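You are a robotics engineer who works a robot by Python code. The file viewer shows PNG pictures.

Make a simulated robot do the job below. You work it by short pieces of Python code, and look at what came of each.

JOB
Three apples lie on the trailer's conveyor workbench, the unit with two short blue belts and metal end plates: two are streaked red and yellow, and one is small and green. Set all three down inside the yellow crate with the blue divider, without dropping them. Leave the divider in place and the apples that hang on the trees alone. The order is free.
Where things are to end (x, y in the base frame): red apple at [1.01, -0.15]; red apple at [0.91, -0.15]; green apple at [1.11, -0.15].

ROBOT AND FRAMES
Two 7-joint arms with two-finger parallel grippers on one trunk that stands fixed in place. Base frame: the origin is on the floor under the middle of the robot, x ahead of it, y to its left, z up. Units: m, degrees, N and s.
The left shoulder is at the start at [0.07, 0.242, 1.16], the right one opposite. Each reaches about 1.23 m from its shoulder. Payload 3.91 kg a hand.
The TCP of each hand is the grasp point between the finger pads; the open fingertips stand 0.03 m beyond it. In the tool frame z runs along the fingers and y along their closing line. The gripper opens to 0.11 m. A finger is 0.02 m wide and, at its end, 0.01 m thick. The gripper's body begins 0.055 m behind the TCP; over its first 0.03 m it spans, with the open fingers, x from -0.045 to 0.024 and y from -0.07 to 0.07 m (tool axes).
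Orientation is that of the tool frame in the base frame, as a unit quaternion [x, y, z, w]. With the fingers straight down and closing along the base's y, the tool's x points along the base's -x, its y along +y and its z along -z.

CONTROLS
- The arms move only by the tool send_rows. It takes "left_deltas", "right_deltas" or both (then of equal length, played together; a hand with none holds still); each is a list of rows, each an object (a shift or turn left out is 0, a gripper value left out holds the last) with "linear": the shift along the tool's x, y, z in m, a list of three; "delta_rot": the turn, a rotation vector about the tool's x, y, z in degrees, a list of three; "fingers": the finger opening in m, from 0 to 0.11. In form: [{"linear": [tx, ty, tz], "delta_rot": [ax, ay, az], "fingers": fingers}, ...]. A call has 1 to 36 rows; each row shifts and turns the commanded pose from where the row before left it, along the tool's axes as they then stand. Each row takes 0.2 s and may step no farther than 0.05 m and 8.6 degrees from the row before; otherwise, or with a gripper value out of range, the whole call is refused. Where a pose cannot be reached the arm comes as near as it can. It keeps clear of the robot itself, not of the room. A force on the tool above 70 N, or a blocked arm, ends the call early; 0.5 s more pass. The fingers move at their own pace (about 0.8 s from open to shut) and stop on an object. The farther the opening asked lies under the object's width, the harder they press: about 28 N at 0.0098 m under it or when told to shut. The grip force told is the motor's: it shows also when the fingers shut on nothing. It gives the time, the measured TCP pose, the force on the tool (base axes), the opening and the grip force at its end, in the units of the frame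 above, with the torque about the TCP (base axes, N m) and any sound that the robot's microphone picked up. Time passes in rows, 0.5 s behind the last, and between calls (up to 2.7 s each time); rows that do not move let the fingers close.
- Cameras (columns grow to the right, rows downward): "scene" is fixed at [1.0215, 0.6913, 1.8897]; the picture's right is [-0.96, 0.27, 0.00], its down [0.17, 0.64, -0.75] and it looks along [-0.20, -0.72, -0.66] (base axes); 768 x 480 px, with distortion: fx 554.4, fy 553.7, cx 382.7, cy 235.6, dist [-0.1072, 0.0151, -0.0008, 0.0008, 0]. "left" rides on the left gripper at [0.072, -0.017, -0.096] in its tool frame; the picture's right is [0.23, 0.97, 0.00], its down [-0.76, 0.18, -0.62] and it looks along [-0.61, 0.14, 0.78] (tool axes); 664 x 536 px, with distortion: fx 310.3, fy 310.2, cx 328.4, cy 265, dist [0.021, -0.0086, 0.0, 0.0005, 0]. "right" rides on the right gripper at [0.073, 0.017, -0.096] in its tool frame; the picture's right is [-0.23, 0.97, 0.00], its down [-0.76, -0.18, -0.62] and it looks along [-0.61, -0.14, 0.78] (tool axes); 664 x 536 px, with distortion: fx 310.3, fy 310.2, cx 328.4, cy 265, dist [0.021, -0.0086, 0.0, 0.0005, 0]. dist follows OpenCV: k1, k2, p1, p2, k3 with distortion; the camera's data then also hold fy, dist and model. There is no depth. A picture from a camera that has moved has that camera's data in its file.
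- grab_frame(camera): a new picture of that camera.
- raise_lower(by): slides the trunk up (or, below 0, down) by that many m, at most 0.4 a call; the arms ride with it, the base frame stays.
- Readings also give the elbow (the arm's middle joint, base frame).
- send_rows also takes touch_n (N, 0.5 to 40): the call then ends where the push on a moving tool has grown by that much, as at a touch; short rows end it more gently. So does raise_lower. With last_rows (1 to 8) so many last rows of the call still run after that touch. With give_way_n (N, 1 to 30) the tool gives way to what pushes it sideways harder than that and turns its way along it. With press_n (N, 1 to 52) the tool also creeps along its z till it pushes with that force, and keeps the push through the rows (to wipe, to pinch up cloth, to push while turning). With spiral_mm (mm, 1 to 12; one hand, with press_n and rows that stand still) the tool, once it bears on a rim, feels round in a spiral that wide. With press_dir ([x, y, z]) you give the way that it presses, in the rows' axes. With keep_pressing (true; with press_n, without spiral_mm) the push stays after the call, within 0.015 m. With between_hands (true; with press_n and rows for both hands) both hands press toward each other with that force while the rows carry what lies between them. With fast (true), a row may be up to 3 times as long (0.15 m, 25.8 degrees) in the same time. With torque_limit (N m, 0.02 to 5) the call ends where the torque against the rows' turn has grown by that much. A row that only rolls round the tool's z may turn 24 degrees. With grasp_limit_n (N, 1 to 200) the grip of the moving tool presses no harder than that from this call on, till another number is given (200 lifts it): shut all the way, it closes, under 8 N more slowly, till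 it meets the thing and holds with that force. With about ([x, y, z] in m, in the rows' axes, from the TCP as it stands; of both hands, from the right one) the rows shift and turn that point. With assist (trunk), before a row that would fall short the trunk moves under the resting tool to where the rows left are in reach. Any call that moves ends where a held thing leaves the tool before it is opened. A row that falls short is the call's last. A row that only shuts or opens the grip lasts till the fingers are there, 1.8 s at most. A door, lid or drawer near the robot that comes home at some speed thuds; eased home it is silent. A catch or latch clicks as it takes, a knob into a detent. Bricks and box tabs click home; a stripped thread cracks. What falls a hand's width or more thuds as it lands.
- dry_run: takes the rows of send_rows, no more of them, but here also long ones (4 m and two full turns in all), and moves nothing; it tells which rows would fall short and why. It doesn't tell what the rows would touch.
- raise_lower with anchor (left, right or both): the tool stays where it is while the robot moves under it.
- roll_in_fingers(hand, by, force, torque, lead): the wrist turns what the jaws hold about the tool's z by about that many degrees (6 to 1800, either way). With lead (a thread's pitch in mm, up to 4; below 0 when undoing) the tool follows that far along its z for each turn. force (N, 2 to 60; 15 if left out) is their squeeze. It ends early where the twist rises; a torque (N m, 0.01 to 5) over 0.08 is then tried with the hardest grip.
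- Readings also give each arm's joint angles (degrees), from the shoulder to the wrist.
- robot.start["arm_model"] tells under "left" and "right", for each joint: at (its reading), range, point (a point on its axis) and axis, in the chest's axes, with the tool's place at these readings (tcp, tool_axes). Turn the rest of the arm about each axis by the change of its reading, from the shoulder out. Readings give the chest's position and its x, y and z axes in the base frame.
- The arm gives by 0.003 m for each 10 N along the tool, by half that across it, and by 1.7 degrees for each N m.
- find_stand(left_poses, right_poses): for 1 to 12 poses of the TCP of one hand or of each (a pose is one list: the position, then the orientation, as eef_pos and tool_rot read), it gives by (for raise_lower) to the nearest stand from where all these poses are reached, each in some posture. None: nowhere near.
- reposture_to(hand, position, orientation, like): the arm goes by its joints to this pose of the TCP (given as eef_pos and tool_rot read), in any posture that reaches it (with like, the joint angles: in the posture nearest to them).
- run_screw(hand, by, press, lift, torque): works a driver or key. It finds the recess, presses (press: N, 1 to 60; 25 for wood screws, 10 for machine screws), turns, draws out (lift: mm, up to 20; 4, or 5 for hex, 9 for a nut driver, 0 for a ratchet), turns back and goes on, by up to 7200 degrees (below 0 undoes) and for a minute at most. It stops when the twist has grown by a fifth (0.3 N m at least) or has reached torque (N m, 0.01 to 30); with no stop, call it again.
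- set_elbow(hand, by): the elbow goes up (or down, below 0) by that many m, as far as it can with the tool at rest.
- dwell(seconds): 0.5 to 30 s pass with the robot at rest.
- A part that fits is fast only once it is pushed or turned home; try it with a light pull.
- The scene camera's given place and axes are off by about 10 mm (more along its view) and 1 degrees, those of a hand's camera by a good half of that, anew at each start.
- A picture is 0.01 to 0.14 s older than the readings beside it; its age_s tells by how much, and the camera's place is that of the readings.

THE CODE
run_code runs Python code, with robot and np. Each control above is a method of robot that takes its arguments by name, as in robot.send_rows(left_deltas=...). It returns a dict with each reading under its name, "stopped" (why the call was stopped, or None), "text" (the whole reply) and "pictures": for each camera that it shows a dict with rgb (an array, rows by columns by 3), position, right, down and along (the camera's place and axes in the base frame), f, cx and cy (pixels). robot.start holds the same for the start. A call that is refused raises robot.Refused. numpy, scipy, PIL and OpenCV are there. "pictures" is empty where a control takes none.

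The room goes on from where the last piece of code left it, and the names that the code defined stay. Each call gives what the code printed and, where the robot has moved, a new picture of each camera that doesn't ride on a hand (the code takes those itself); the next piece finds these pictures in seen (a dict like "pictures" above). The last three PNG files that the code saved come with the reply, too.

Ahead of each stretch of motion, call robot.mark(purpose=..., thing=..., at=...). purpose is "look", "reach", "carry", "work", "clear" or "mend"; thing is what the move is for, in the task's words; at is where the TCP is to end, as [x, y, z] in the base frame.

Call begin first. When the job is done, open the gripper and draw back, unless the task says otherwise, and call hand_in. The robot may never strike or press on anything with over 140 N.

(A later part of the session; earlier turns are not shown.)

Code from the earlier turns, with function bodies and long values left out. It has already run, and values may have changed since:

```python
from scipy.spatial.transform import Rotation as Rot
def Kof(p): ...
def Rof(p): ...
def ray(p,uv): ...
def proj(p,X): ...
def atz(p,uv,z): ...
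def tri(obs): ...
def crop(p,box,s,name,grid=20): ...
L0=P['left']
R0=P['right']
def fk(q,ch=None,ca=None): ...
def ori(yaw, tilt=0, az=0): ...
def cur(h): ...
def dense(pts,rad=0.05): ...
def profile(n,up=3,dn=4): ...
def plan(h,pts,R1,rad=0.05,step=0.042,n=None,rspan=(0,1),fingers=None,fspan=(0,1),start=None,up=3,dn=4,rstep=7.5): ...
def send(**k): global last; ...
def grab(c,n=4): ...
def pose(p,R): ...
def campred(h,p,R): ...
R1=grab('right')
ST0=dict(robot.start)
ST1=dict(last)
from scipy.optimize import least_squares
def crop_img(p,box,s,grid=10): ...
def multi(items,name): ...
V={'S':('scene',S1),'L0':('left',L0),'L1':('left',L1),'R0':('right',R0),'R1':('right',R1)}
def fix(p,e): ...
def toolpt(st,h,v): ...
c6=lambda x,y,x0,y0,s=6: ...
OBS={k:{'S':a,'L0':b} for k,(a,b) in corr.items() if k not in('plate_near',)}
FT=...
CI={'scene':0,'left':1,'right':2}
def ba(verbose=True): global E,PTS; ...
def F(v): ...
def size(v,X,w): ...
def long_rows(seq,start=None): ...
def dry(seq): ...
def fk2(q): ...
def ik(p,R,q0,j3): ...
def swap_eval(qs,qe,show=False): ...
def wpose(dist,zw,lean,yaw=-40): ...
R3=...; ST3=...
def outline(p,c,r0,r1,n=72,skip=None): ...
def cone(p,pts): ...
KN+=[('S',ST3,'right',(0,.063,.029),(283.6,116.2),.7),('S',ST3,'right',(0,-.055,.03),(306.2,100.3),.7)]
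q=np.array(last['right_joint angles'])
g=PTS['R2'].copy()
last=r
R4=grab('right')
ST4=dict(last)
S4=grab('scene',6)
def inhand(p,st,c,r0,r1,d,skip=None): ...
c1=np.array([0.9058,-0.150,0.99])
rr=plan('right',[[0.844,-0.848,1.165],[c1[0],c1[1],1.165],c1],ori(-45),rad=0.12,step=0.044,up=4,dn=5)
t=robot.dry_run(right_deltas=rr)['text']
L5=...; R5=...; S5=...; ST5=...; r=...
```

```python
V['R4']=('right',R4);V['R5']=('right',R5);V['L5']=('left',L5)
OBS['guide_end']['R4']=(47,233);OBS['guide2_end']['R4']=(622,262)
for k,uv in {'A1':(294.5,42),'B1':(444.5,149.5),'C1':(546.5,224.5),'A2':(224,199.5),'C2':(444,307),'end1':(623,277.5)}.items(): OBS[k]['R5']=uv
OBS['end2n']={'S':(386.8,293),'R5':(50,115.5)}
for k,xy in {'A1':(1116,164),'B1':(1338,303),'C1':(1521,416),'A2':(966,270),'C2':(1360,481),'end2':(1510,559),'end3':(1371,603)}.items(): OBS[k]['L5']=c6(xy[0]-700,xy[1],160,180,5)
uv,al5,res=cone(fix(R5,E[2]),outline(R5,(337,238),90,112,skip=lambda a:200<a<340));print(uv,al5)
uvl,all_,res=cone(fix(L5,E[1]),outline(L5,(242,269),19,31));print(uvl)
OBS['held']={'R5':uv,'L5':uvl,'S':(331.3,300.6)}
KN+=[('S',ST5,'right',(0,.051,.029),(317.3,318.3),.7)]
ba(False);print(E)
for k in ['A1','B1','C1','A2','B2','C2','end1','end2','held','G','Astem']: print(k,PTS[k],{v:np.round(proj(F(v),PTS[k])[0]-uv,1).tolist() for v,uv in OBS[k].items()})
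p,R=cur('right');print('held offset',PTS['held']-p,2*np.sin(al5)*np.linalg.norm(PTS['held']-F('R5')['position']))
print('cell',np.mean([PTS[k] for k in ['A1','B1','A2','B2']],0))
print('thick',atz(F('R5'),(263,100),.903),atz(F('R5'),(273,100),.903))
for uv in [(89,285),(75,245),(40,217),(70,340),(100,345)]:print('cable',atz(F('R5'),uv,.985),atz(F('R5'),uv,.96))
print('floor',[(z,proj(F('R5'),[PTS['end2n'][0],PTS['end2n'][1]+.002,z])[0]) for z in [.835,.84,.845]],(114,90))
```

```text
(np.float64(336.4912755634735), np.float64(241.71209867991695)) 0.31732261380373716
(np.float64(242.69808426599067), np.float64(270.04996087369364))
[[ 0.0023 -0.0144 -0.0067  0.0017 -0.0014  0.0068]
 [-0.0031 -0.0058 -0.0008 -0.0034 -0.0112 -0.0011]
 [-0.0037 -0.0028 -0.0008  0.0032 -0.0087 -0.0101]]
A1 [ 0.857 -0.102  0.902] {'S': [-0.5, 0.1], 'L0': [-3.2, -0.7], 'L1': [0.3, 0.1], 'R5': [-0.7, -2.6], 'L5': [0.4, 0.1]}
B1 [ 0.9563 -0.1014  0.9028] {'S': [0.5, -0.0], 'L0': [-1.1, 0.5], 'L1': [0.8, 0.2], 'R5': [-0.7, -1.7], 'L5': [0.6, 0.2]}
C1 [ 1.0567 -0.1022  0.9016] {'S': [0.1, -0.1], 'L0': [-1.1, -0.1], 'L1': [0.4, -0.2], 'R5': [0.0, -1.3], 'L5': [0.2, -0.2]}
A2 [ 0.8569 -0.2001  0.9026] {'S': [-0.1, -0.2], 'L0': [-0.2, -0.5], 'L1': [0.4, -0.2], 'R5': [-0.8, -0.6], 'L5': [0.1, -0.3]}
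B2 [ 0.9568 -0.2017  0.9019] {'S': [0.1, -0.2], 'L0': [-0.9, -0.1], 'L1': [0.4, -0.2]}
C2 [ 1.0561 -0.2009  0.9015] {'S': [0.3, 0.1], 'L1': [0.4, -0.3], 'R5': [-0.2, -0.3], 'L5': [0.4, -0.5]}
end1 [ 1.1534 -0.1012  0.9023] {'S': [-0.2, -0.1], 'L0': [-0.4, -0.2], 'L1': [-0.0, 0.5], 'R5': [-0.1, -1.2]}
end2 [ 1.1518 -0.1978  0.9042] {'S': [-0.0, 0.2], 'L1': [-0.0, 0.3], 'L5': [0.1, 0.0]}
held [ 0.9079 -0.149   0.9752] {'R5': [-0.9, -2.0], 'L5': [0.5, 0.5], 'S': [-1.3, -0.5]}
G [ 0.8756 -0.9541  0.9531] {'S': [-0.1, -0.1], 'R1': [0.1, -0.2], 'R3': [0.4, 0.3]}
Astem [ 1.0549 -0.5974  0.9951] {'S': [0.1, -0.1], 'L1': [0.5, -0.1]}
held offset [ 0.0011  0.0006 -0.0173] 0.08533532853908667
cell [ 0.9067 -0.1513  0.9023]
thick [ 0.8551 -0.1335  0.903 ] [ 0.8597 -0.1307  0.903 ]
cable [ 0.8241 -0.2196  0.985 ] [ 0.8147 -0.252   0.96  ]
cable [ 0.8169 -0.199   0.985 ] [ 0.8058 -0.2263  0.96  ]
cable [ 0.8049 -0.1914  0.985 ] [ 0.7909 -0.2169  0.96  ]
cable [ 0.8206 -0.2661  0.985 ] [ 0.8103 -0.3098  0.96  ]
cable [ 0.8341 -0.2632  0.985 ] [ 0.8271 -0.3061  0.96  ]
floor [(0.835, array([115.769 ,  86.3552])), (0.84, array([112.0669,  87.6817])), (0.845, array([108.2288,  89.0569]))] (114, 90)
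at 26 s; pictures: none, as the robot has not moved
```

```python
multi([(R5,(275,22,315,62),10),(R5,(425,130,465,170),10),(R5,(204,180,244,220),10),(R5,(526,204,566,244),10)],'a.png')
multi([(L0,(261,48,301,88),10),(L0,(248,145,288,185),10),(L0,(151,18,191,58),10),(R4,(27,213,67,253),10)],'b.png')
for k in OBS:
    d={v:np.round(proj(F(v),PTS[k])[0]-uv,1).tolist() for v,uv in OBS[k].items()}
    if np.abs(list(d.values())).max()>1: print(k,PTS[k],d)
for p,st in [(R0,ST0),(R1,ST1),(R3,ST3),(R4,ST4),(R5,ST5)]:
    R=Rot.from_quat(st['right_tool_rot']);print(R.inv().apply(p['position']-st['right_eef_pos']),R.inv().apply(p['along']))
r=robot.grab_frame(camera='right');print(r['text'])
```

```text
A1 [ 0.857 -0.102  0.902] {'S': [-0.5, 0.1], 'L0': [-3.2, -0.7], 'L1': [0.3, 0.1], 'R5': [-0.7, -2.6], 'L5': [0.4, 0.1]}
B1 [ 0.9563 -0.1014  0.9028] {'S': [0.5, -0.0], 'L0': [-1.1, 0.5], 'L1': [0.8, 0.2], 'R5': [-0.7, -1.7], 'L5': [0.6, 0.2]}
C1 [ 1.0567 -0.1022  0.9016] {'S': [0.1, -0.1], 'L0': [-1.1, -0.1], 'L1': [0.4, -0.2], 'R5': [0.0, -1.3], 'L5': [0.2, -0.2]}
A3 [ 0.8573 -0.2968  0.9071] {'S': [0.1, 0.0], 'L0': [-1.3, -0.4]}
end1 [ 1.1534 -0.1012  0.9023] {'S': [-0.2, -0.1], 'L0': [-0.4, -0.2], 'L1': [-0.0, 0.5], 'R5': [-0.1, -1.2]}
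clip1 [ 0.9592 -0.2719  0.9926] {'S': [-0.0, 0.3], 'L0': [-1.3, -0.2], 'L1': [0.1, 0.3]}
guide_end [ 0.7322 -0.9216  0.9567] {'R1': [0.5, -0.1], 'R3': [0.7, 0.7], 'R4': [-1.3, -0.2]}
guide2_end [ 0.9761 -0.7922  0.9574] {'R1': [0.3, 0.1], 'R3': [0.6, 0.3], 'S': [0.1, 0.2], 'R4': [-1.1, 0.2]}
end2n [ 0.7611 -0.1992  0.9047] {'S': [-0.1, 0.3], 'R5': [-1.6, -1.5]}
held [ 0.9079 -0.149   0.9752] {'R5': [-0.9, -2.0], 'L5': [0.5, 0.5], 'S': [-1.3, -0.5]}
[ 0.0728  0.0171 -0.0956] [-0.607  -0.1421  0.7818]
[ 0.0738  0.0164 -0.0958] [-0.6079 -0.1414  0.7814]
[ 0.0736  0.0159 -0.0971] [-0.6039 -0.1401  0.7846]
[ 0.0715  0.0177 -0.0965] [-0.6046 -0.1422  0.7838]
[ 0.072   0.0172 -0.097 ] [-0.6078 -0.1421  0.7812]
taken
at 26 s; pictures: a.png, b.png
```

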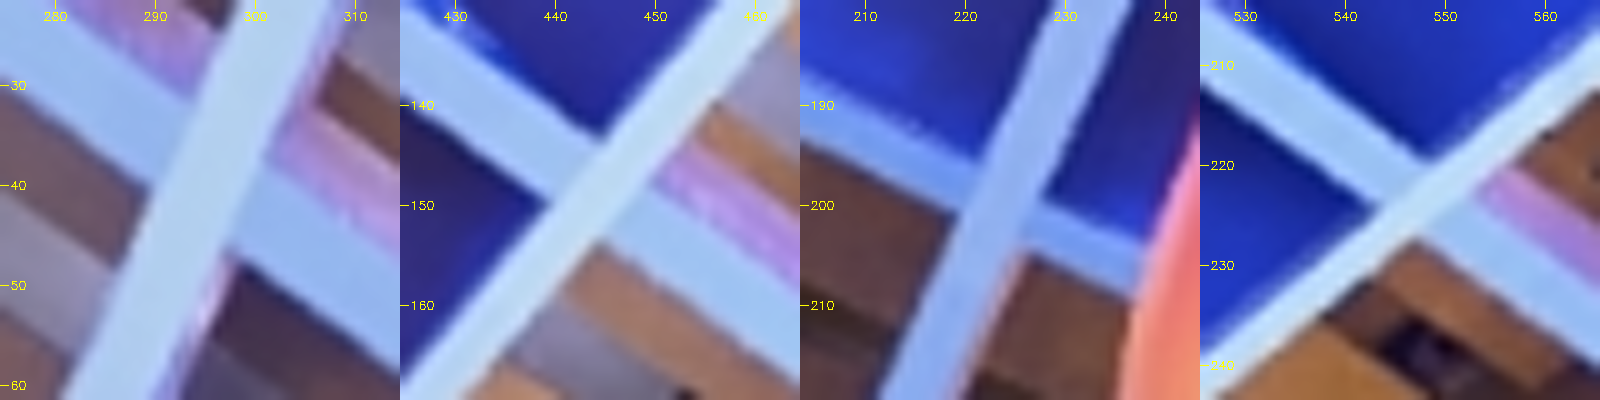

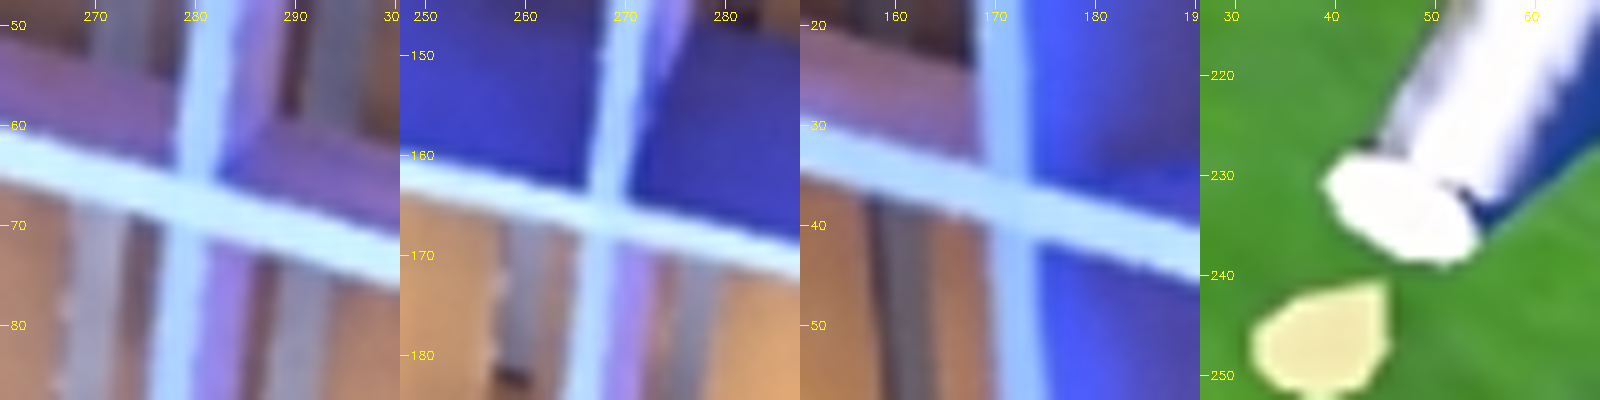

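```python
for k,uv in {'A1':(295,40),'B1':(444.3,148.5),'C1':(548,223.3),'A2':(223.8,200.2)}.items(): OBS[k]['R5']=uv
OBS['A1']['L0']=(279.6,68);OBS['B1']['L0']=(267.8,166.3)
uvs,als,res=cone(F('S'),outline(S5,(331,300.6),14,24,skip=lambda a:110<a<290));print(uvs,als)
OBS['held']['S']=uvs
import inspect
def ba(verbose=False):
    global E,PTS,JJ
    names=list(OBS);X0=[tri([(V[v][1],uv) for v,uv in OBS[k].items()])[0] for k in names]
    hv=[v for v in V if v!='S']
    def res(x):
        E=x[:18].reshape(3,6);w,dz=x[18:20];J=x[20:20+6*len(hv)].reshape(-1,6);X=x[20+6*len(hv):].reshape(-1,3)
        C={v:fix(p,E[CI[c]]+(J[hv.index(v)] if v!='S' else 0)) for v,(c,p) in V.items()};r=[]
        for v in V:
            idx=[i for i,k in enumerate(names) if v in OBS[k]]
            if idx: r+=list(((proj(C[v],X[idx])-np.array([OBS[names[i]][v] for i in idx]))/(0.5 if v=='S' else 0.7)).ravel())
        for v,st,h,tp,uv,sg in KN: r+=list((proj(C[v],toolpt(st,h,np.array(tp)+[0,0,dz]))[0]-uv)/sg)
        for v,st,h,uvs in FT: r+=list(((proj(fix(V[v][1],E[CI[h]]),toolpt(st,h,[[w,-.055,.03+dz],[-w,-.055,.03+dz],[w,.055,.03+dz],[-w,.055,.03+dz]]))-np.array(uvs))/1.0).ravel())
        r+=list(E[0]/np.array([.007,.007,.015,.012,.012,.012]));r+=list((E[1:]/np.array([.004,.004,.006,.007,.007,.007])).ravel())
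        r+=list((J/np.array([.0008]*3+[.002]*3)).ravel())
        r+=[(w-.01)/.001,dz/.001];return np.array(r)
    s=least_squares(res,np.r_[np.zeros(18),.01,0,np.zeros(6*len(hv)),np.ravel(X0)],loss='soft_l1',f_scale=1.5,x_scale=.01)
    E=s.x[:18].reshape(3,6);PTS=dict(zip(names,s.x[20+6*len(hv):].reshape(-1,3)));JJ=dict(zip(hv,s.x[20:20+6*len(hv)].reshape(-1,6)));JJ['S']=0
    print(E,'rms',np.sqrt(np.mean(s.fun**2)),np.abs(s.fun).max())
def F(v): return fix(V[v][1],E[CI[V[v][0]]]+JJ.get(v,0))
FT[1]=('R0',ST0,'right',FT[1][3])
ba()
for k in ['A1','B1','C1','A2','B2','C2','end1','end2','held','G','R2','Astem']: print(k,PTS[k],{v:np.round(proj(F(v),PTS[k])[0]-uv,1).tolist() for v,uv in OBS[k].items()})
# tool pose from a picture's camera pose
Rt0=Rot.from_quat(ST0['right_tool_rot']);OFF=Rt0.inv().apply(R0['position']-ST0['right_eef_pos']);RC=Rt0.inv()*Rot.from_matrix(Rof(R0).T)
def tcp_of(p):
    R=Rot.from_matrix(Rof(p).T)*RC.inv();return p['position']-R.apply(OFF),R
print('tcp',tcp_of(R5)[0],tcp_of(fix(R5,JJ['R5']))[0],cur('right')[0])
print('d',2*np.sin(al5)*np.linalg.norm(PTS['held']-F('R5')['position']))
print('cell',np.mean([PTS[k] for k in ['A1','B1','A2','B2']],0))
print('thick',atz(F('R5'),(293.5,32),.903),atz(F('R5'),(301,37.5),.903),atz(F('R5'),(297,47),.903))
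```

```text
(np.float64(330.35302381055936), np.float64(299.99352916604596)) 0.03511419577323174
[[ 0.002  -0.0133 -0.006   0.001  -0.0019  0.0075]
 [-0.0029 -0.0055 -0.0009 -0.005  -0.0103 -0.0015]
 [-0.004  -0.0031 -0.0005  0.0028 -0.007  -0.0099]] rms 0.356149378290784 1.9022425347153835
A1 [ 0.8563 -0.1015  0.902 ] {'S': [-0.4, 0.1], 'L0': [-0.4, -0.2], 'L1': [0.0, 0.1], 'R5': [0.0, -0.2], 'L5': [0.1, 0.1]}
B1 [ 0.9557 -0.1015  0.9021] {'S': [0.5, 0.0], 'L0': [-0.0, -0.3], 'L1': [0.5, -0.0], 'R5': [0.0, 0.2], 'L5': [0.3, 0.1]}
C1 [ 1.0557 -0.1016  0.9016] {'S': [0.2, -0.0], 'L0': [-0.1, 0.3], 'L1': [0.2, -0.2], 'R5': [-0.0, 0.1], 'L5': [-0.0, -0.2]}
A2 [ 0.8562 -0.2007  0.9021] {'S': [-0.1, -0.3], 'L0': [0.2, 0.0], 'L1': [-0.0, -0.1], 'R5': [0.1, 0.1], 'L5': [-0.3, -0.2]}
B2 [ 0.9561 -0.2018  0.9013] {'S': [0.1, -0.1], 'L0': [-0.1, 0.2], 'L1': [0.1, -0.3]}
C2 [ 1.0556 -0.2014  0.9009] {'S': [0.2, 0.0], 'L1': [0.2, -0.3], 'R5': [0.1, 0.4], 'L5': [0.1, -0.5]}
end1 [ 1.1528 -0.1016  0.9016] {'S': [-0.3, -0.2], 'L0': [-0.0, -0.0], 'L1': [-0.3, 0.4], 'R5': [0.0, -0.4]}
end2 [ 1.1511 -0.198   0.9035] {'S': [-0.0, 0.2], 'L1': [-0.2, 0.2], 'L5': [-0.1, 0.0]}
held [ 0.9075 -0.1495  0.9748] {'R5': [-0.2, -0.2], 'L5': [0.1, 0.6], 'S': [-0.5, -0.0]}
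G [ 0.875  -0.9545  0.9526] {'S': [-0.1, -0.1], 'R1': [-0.2, -0.1], 'R3': [0.1, -0.0]}
R2 [ 0.8442 -0.8514  0.9639] {'S': [-0.1, -0.1], 'R1': [-0.0, -0.2], 'R3': [0.0, 0.0]}
Astem [ 1.0543 -0.5985  0.9938] {'S': [0.1, -0.2], 'L1': [0.3, -0.1]}
tcp [ 0.9075 -0.1502  0.994 ] [ 0.9069 -0.1498  0.994 ] [ 0.9068 -0.1496  0.9925]
d 0.08572631904325559
cell [ 0.9061 -0.1514  0.9019]
thick [ 0.8544 -0.0992  0.903 ] [ 0.8584 -0.0992  0.903 ] [ 0.8585 -0.1034  0.903 ]
at 26 s; pictures: none, as the robot has not moved
```

```python
p,R=cur('right');d=np.array([-0.0011,-0.0017,0])
rr=plan('right',[p+d+[0,0,-0.025],p+d+[0,0,-0.102]],R,rad=0.01,step=0.008,up=1,dn=6)
r=send(right_deltas=rr,touch_n=3);print(r['text'][:300])
R6=grab('right');ST6=dict(last);S6=grab('scene',6);L6=grab('left');print(tcp_of(R6)[0])
print(inhand(R6,ST6,(337,238),90,112,0.0857))
crop(R6,(0,0,664,536),2,'a.png',40);multi([(S6,(280,200,420,370),5),(L6,(160,160,330,330),5)],'b.png')
```

```text
stopped stopped in row 14 (right hand): the force on the tool changed by as much as was asked; the commanded pose now lies on the row's line, as far along as the tool got {'time': 30.7, 'right_eef_pos': [0.9066, -0.1506, 0.9027], 'right_tool_rot': [0.383, 0.924, 0.0, 0.003], 'right_force': [-0.2, 0.8, -1.1], 'right_ft_torque': [-0.08, 0.06, -0.04], 'right_finger_gap': 0.0859, 'right_gripper_force': 18.0, 'right_joint angles': [103.6, 29.4, -118.3, 82.6, 104.6, -70.3, 92.8], 'right_elbow': [0.5477, -0.4791, 1.2583], 'chest position': [0.014, 0.0018, 1.1604]}
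time: 30.7
left_eef_pos: [0.7477, 0.2218, 1.17]
left_tool_rot: [0.454, 0.871, -0.087, 0.169]
left_force: [-0.3, -0.6, -0.1]
left_ft_torque: [-0.02, -0.01, 0.03]
left_finger_gap: 0.11
left_gripper_force: 0.1
left_joint angles: [87.7, 52.8, -64.9, 110.8, 95.1, -90.1, 3.6]
left_elbow: [0.4231, 0.6525, 
[ 0.9065 -0.1513  0.9034]
(array([336.6, 242.3]), np.float64(0.3157), np.float64(0.97), array([-0.0012,  0.    ,  0.0188]), array([ 0.9076, -0.1515,  0.8839]))
at 31 s; pictures: scene, a.png, b.png
```

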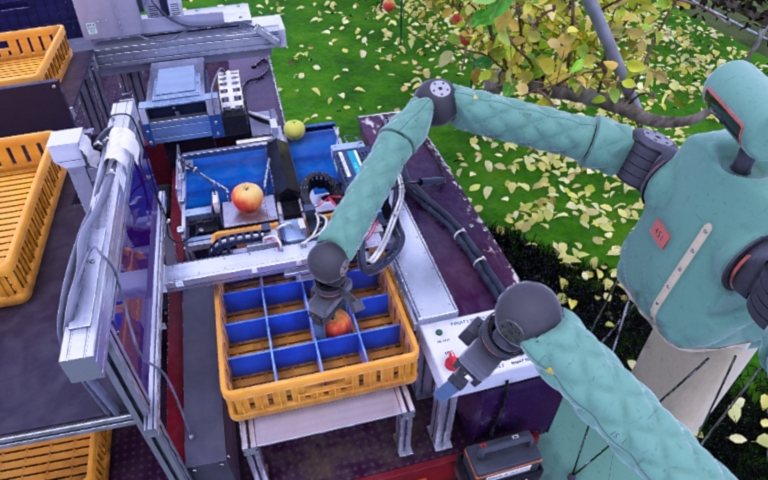

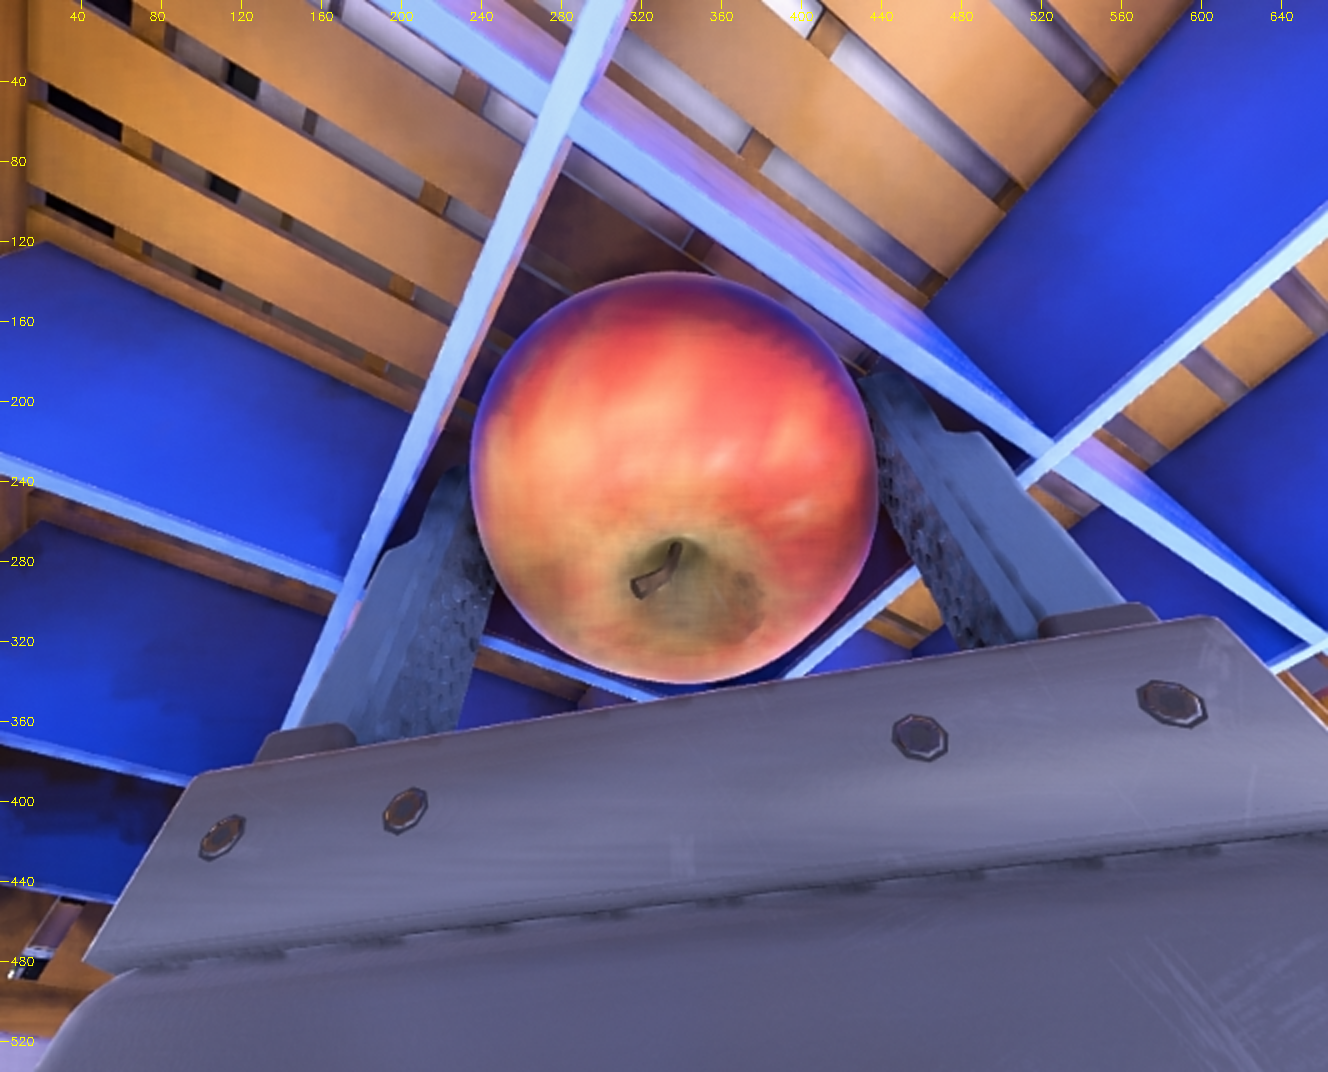

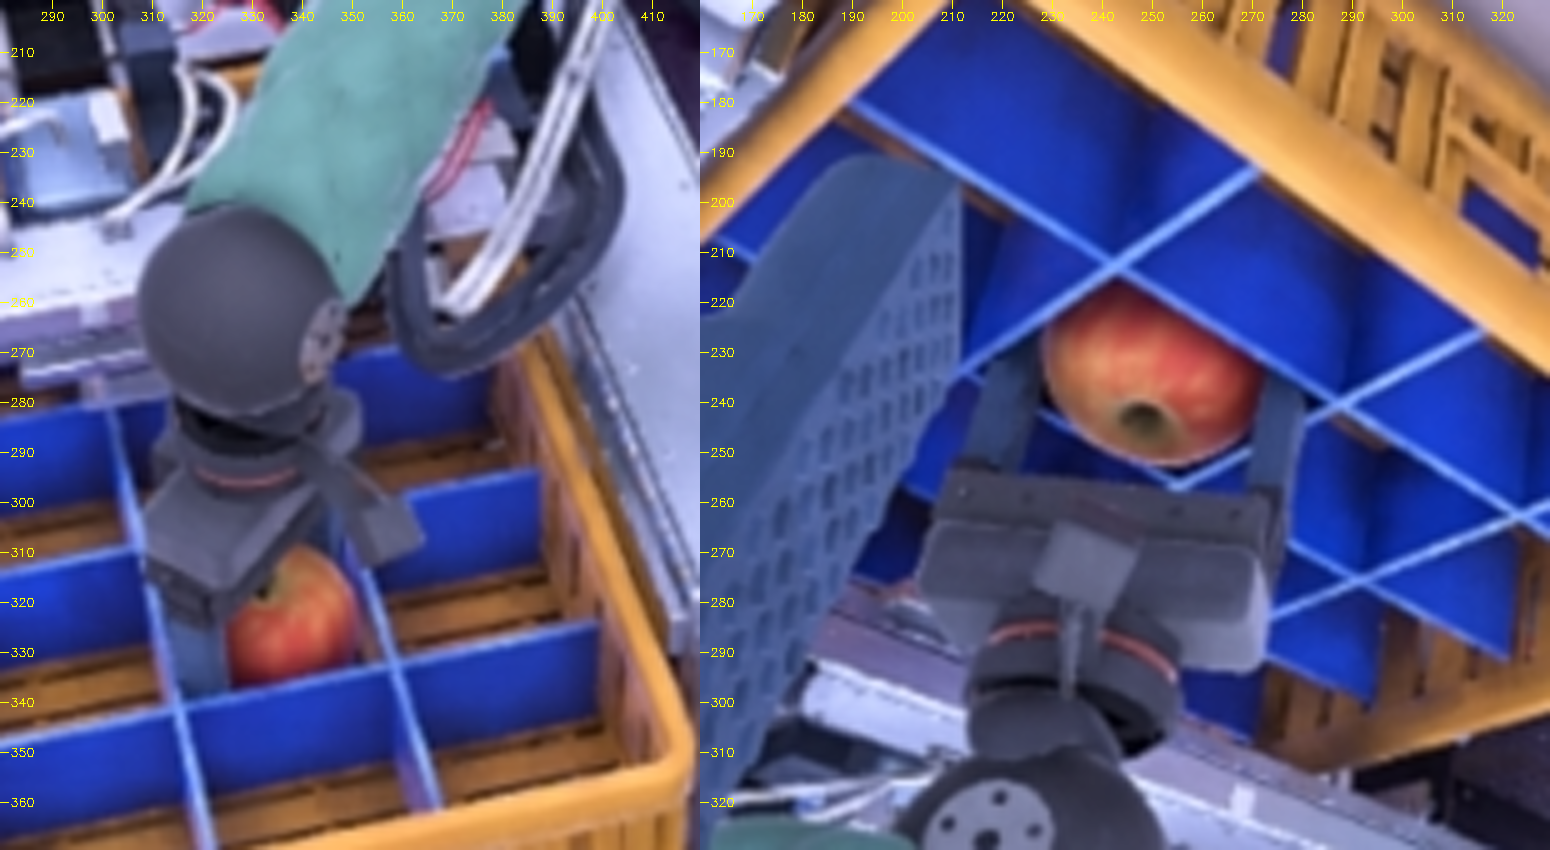

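```python
V['R6']=('right',R6)
for k,uv in {'A1':(282,54.5),'B1':(528,228.5),'A2':(173,297),'C1':(661,320)}.items(): print(k,atz(F('R6'),uv,.902))
t,Rt=tcp_of(R6)
print(t+Rt.apply([[.01,.057,0],[-.01,.057,0],[.01,-.057,0],[-.01,-.057,0]]))
# floor marks seen from both heights
for a,b in [((318,121.5),(345,120)),((377.5,20),(411,19)),((356,55.5),(377,74)),((233,106),(217,98)),((219.5,136),(200.5,143)),((114,90),(22,120))]:
    print(tri([(F('R5'),a),(F('R6'),b)]))
r=robot.dwell(seconds=0.5);print(r['right_force'],r['right_ft_torque'],r['right_eef_pos']);last=r;print(r['text'][-400:])
```

```text
A1 [ 0.8573 -0.0999  0.902 ]
B1 [ 0.956  -0.1004  0.902 ]
A2 [ 0.8561 -0.2011  0.902 ]
C1 [ 1.052  -0.1003  0.902 ]
[[ 0.9397 -0.1039  0.9034]
 [ 0.9538 -0.118   0.9035]
 [ 0.8592 -0.1846  0.9034]
 [ 0.8733 -0.1987  0.9035]]
(array([ 0.8649, -0.0932,  1.0144]), [0.010610696221831164, 0.010610696221831157])
(array([ 0.8949, -0.0701,  0.8281]), [0.0002926738631749109, 0.00029267386317511214])
(array([ 0.8931, -0.0931,  0.836 ]), [8.772700116595454e-05, 8.77270011659619e-05])
(array([ 0.8207, -0.1856,  0.7322]), [0.012145273206516656, 0.0121452732065167])
(array([ 0.7906, -0.3152,  0.5252]), [0.007405818317898938, 0.007405818317898811])
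(array([ 0.7557, -0.2032,  0.8275]), [0.0002832547122030278, 0.00028325471220318925])
[-1.1, 1.4, -0.9] [-0.05, 0.01, -0.05] [0.9066, -0.1516, 0.9022]
t_mean force: [-0.44, 0.55, -0.71]
right_ft_torque: [-0.05, 0.01, -0.05]
right_finger_gap: 0.0859
right_gripper_force: 17.5
right_joint angles: [103.6, 29.4, -118.3, 82.5, 104.7, -70.3, 92.7]
right_elbow: [0.5477, -0.4791, 1.2583]
trunk travel left (down, up): [-0.605, 0.335]
chest position: [0.014, 0.0019, 1.1604]
chest axes: [[0.9999, 0.0, -0.0107], [0.0, 1.0, -0.0014], [0.0107, 0.0014, 0.9999]]
at 31 s; pictures: scene
```

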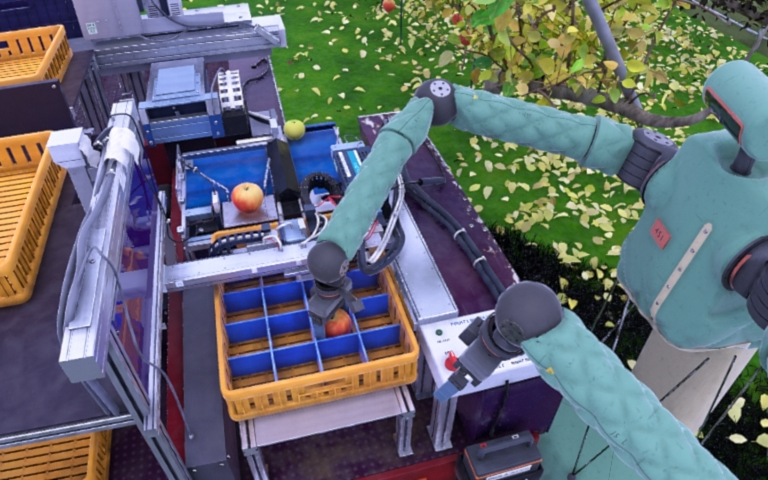

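```python
def atplane(p,uv,k,val):
    o,d=ray(p,uv);return o+d*(val-o[k])/d[k]
for uv in [(502,106),(560,42),(470,143)]: print(atplane(F('R6'),uv,0,0.954))
for uv in [(100,156),(180,193),(24,120)]: print(atplane(F('R6'),uv,1,-0.1992))
for uv in [(100,288),(21,260)]: print(atplane(F('R6'),uv,1,-0.2992))
for uv in [(114,90),(200,134)]: print(atplane(F('R5'),uv,1,-0.1992))
for uv in [(615,70),(540,143)]: print(atplane(F('R5'),uv,0,1.054))
# belt height from right-hand views: corner of belt at the end bar
print(tri([(F('R3'),(143.5,161)),(F('R4'),(95,277))]))
crop(S6,(225,165,275,225),14,'a.png',10)
multi([(R3,(100,0,300,200),4),(R4,(50,100,250,320),4)],'b.png')
```

```text
[ 0.954  -0.0721  0.8313]
[ 0.954  -0.0425  0.8324]
[ 0.954  -0.0923  0.8318]
[ 0.7927 -0.1992  0.8321]
[ 0.8335 -0.1992  0.8312]
[ 0.7593 -0.1992  0.8322]
[ 0.8064 -0.2992  0.8342]
[ 0.7594 -0.2992  0.8334]
[ 0.7596 -0.1992  0.8367]
[ 0.8187 -0.1992  0.8316]
[ 1.054  -0.0054  0.8328]
[ 1.054  -0.0642  0.832 ]
(array([ 0.7391, -0.9878,  0.9178]), [0.0001464239000977484, 0.0001464239000978274])
at 31 s; pictures: a.png, b.png
```

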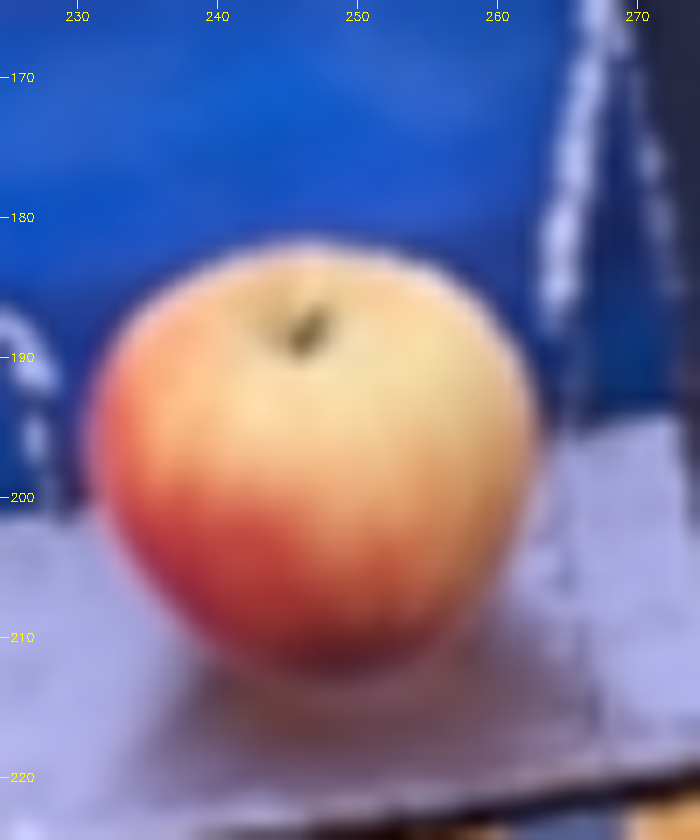

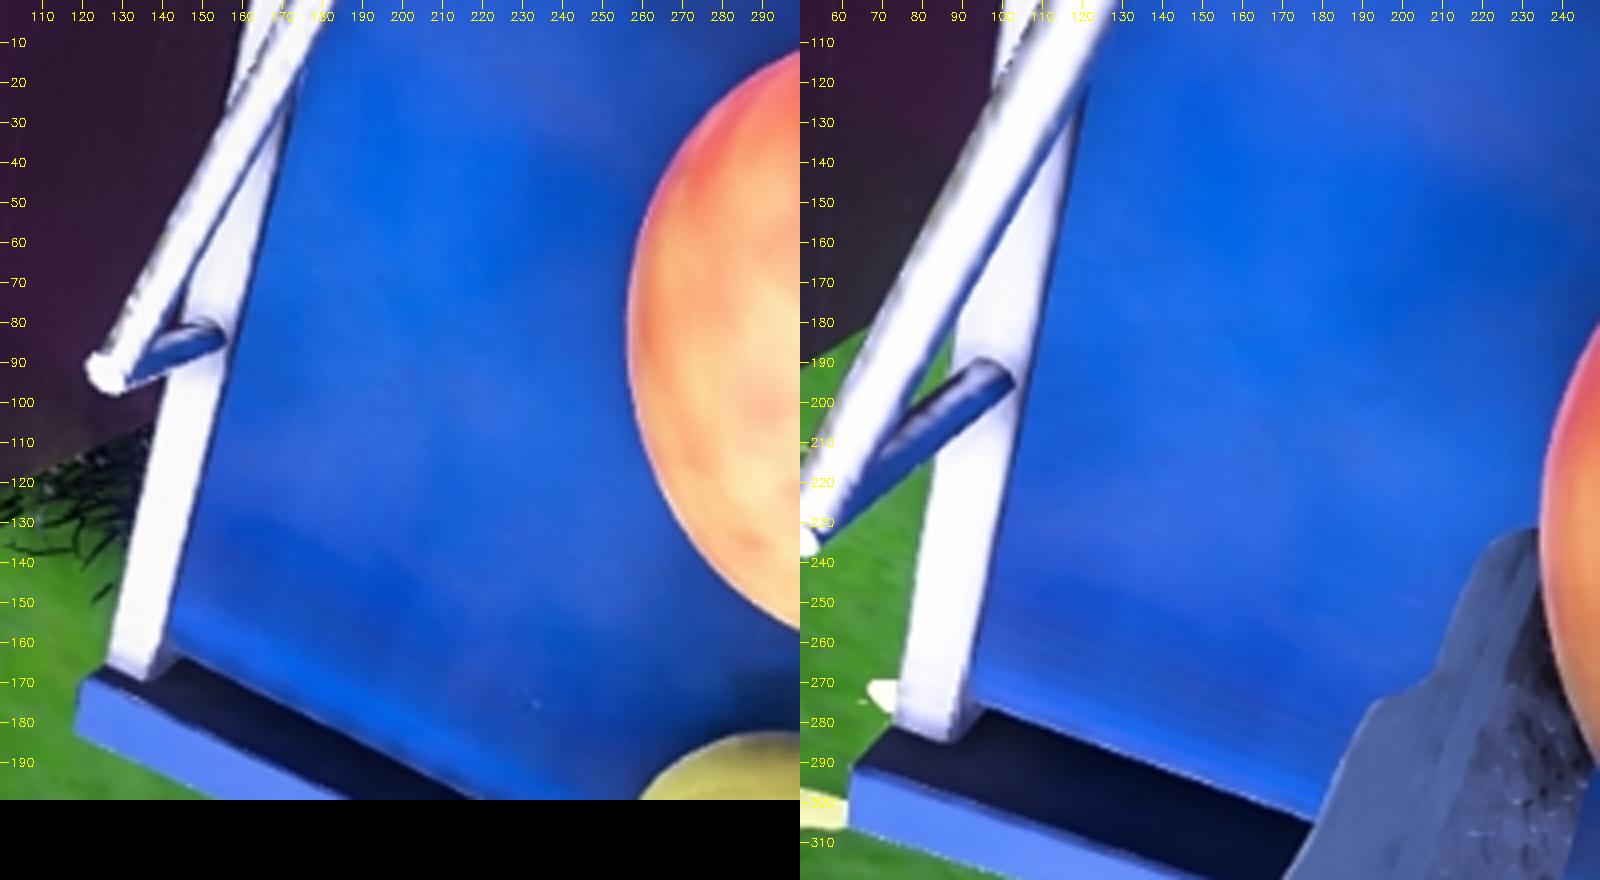

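```python
robot.mark(purpose='carry',thing='red apple',at=[0.906,-0.151,0.902])
r=send(right_deltas=[{},{},{},{}],grasp_limit_n=1)
print([l for l in r['text'].split('\n') if 'mean' in l or 'sound' in l])
R7=grab('right');ST7=dict(last)
print(inhand(R7,ST7,(337,234),85,112,0.0857))
crop(R7,(0,0,664,536),2,'a.png',40)
```

```text
stopped None {'time': 32.0, 'right_eef_pos': [0.9066, -0.1513, 0.9023], 'right_tool_rot': [0.383, 0.924, -0.001, 0.003], 'right_force': [1.0, 0.0, -1.1], 'right_ft_torque': [0.0, -0.02, 0.01], 'right_finger_gap': 0.0871, 'right_gripper_force': 2.8, 'right_joint angles': [103.6, 29.4, -118.3, 82.5, 104.6, -70.3, 92.8], 'right_elbow': [0.5477, -0.4791, 1.2583], 'chest position': [0.0141, 0.0018, 1.1604]}
['left_mean force: [0.2, -0.02, 0.06]', 'right_mean force: [-0.31, -0.17, -1.44]']
(array([334.8, 232.7]), np.float64(0.3084), np.float64(3.33), array([0.0005, 0.    , 0.0234]), array([ 0.9064, -0.151 ,  0.8789]))
at 32 s; pictures: scene, a.png
```

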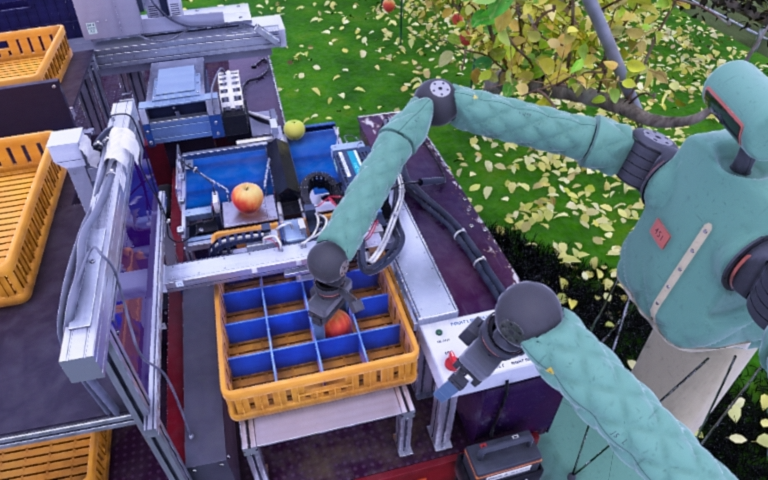

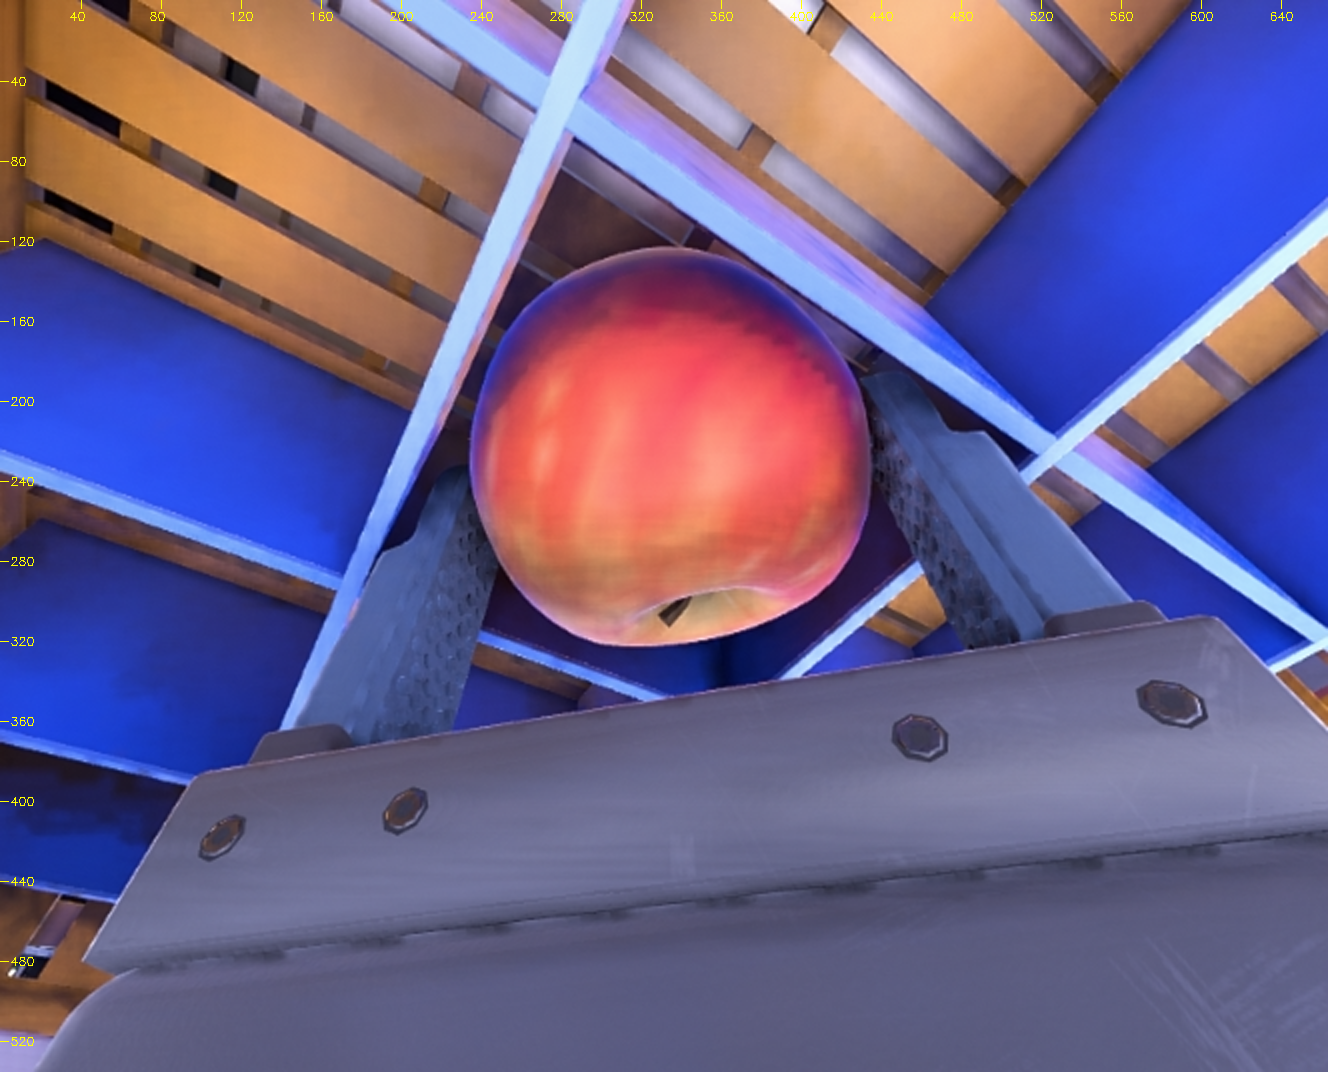

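```python
r=robot.dwell(seconds=0.5);last=r;print([l for l in r['text'].split('\n') if l.startswith('right') or 'sound' in l or l.startswith('time')])
R7=grab('right');ST7=dict(last);L7=grab('left');S7=grab('scene',6)
print(inhand(R7,ST7,(337,230),85,112,0.0857))
multi([(R7,(160,0,560,400),2,40),(L7,(200,190,300,290),5),(S7,(295,280,375,360),5)],'a.png')
```

```text
['time: 32.5', 'right_eef_pos: [0.9066, -0.1513, 0.9023]', 'right_tool_rot: [0.382, 0.924, -0.001, 0.002]', 'right_force: [0.2, -0.1, -1.6]', 'right_mean force: [-0.14, 0.16, -0.84]', 'right_ft_torque: [-0.03, 0.0, 0.01]', 'right_finger_gap: 0.087', 'right_gripper_force: 2.4', 'right_joint angles: [103.6, 29.3, -118.3, 82.5, 104.6, -70.4, 92.8]', 'right_elbow: [0.5477, -0.4791, 1.2583]']
(array([334., 229.]), np.float64(0.3113), np.float64(2.06), array([ 0.002 , -0.0001,  0.0229]), array([ 0.9052, -0.15  ,  0.8794]))
at 33 s; pictures: scene, a.png
```

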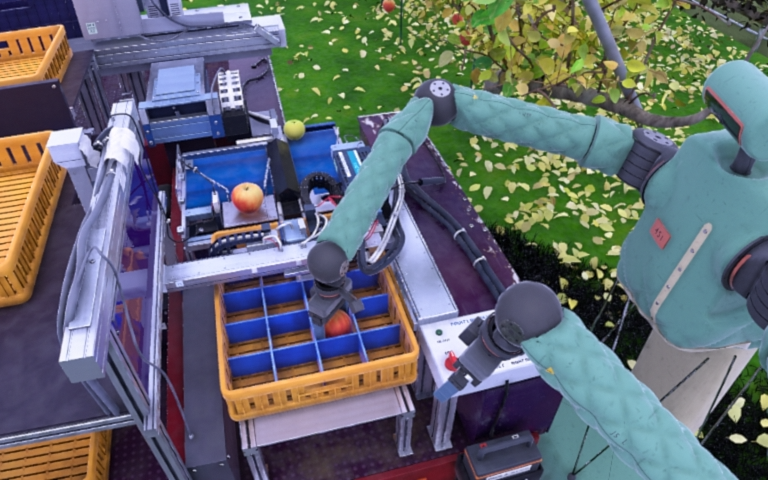

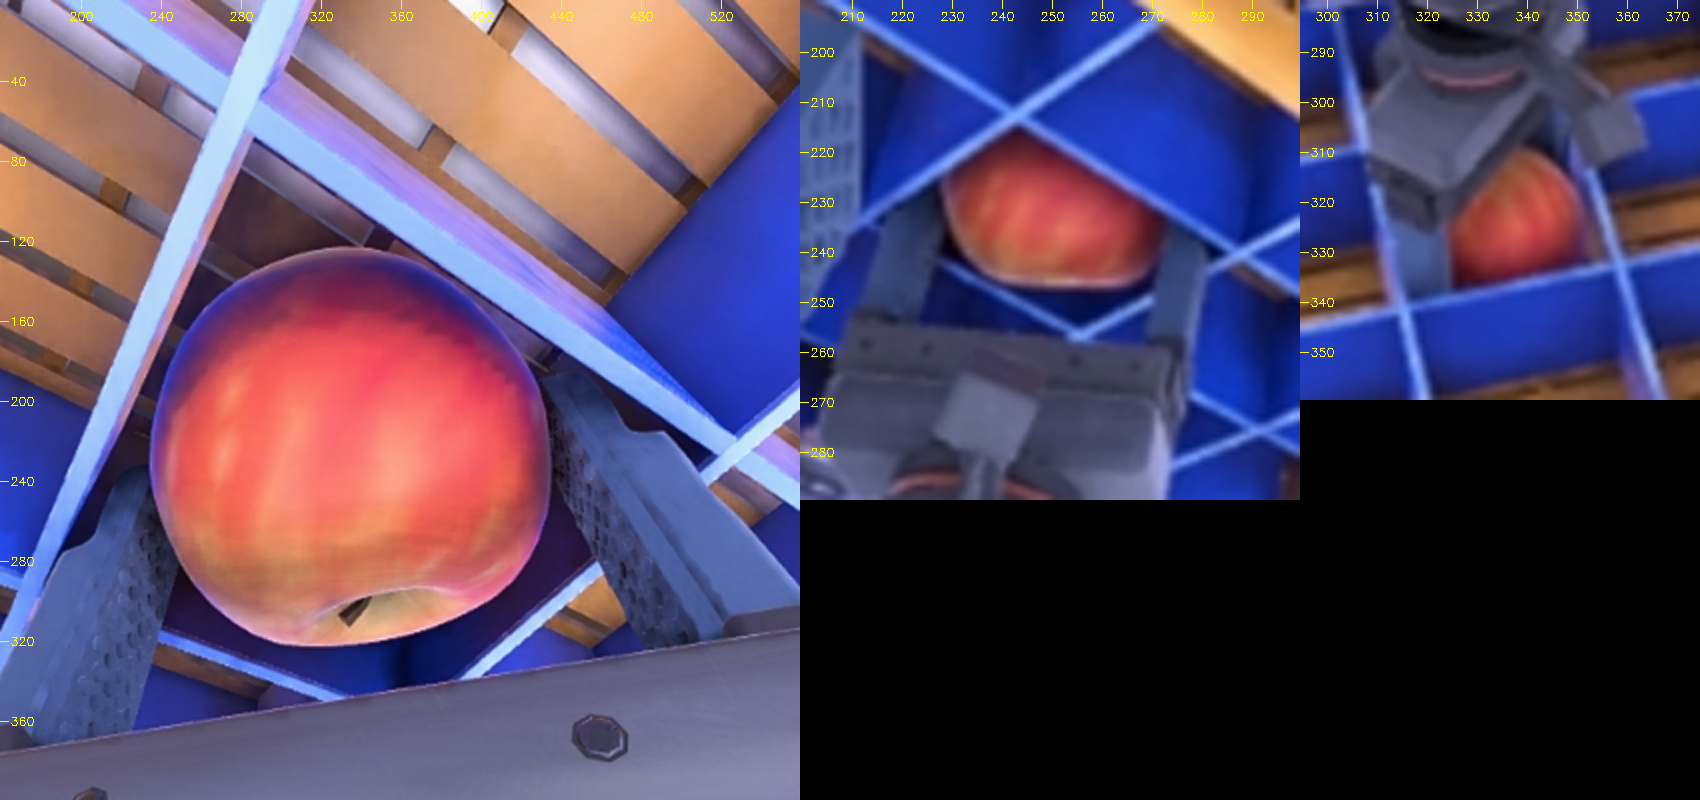

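```python
print('endbar',tri([(F('R3'),(120,169)),(F('R4'),(62.5,291))]),tri([(F('R3'),(118,183)),(F('R4'),(62,306))]))
p,R=cur('right')
robot.mark(purpose='clear',thing='red apple',at=(p+[0,0,.075]).round(3).tolist())
rr=[{'fingers':0.0905}]+plan('right',[p+[0,0,.075]],R,step=0.02,up=4,dn=1)
r=send(right_deltas=rr,grasp_limit_n=20)
R8=grab('right');ST8=dict(last);L8=grab('left');S8=grab('scene',6)
multi([(R8,(100,0,600,400),2,40),(L8,(200,190,300,290),5)],'a.png')
```

```text
endbar (array([ 0.7264, -0.9996,  0.9278]), [0.00011992510916310805, 0.00011992510916298849]) (array([ 0.7279, -1.0129,  0.9296]), [2.4645954681822296e-05, 2.4645954681755313e-05])
stopped None {'time': 34.4, 'right_eef_pos': [0.9045, -0.1523, 0.9778], 'right_tool_rot': [0.383, 0.924, 0.0, 0.001], 'right_force': [0.0, 1.0, -0.8], 'right_ft_torque': [-0.05, -0.03, -0.01], 'right_finger_gap': 0.0909, 'right_gripper_force': 0.1, 'right_joint angles': [107.6, 30.3, -115.9, 83.2, 107.0, -75.1, 92.3], 'right_elbow': [0.5334, -0.4867, 1.2897], 'chest position': [0.0137, 0.0017, 1.1601]}
at 34 s; pictures: scene, a.png
```

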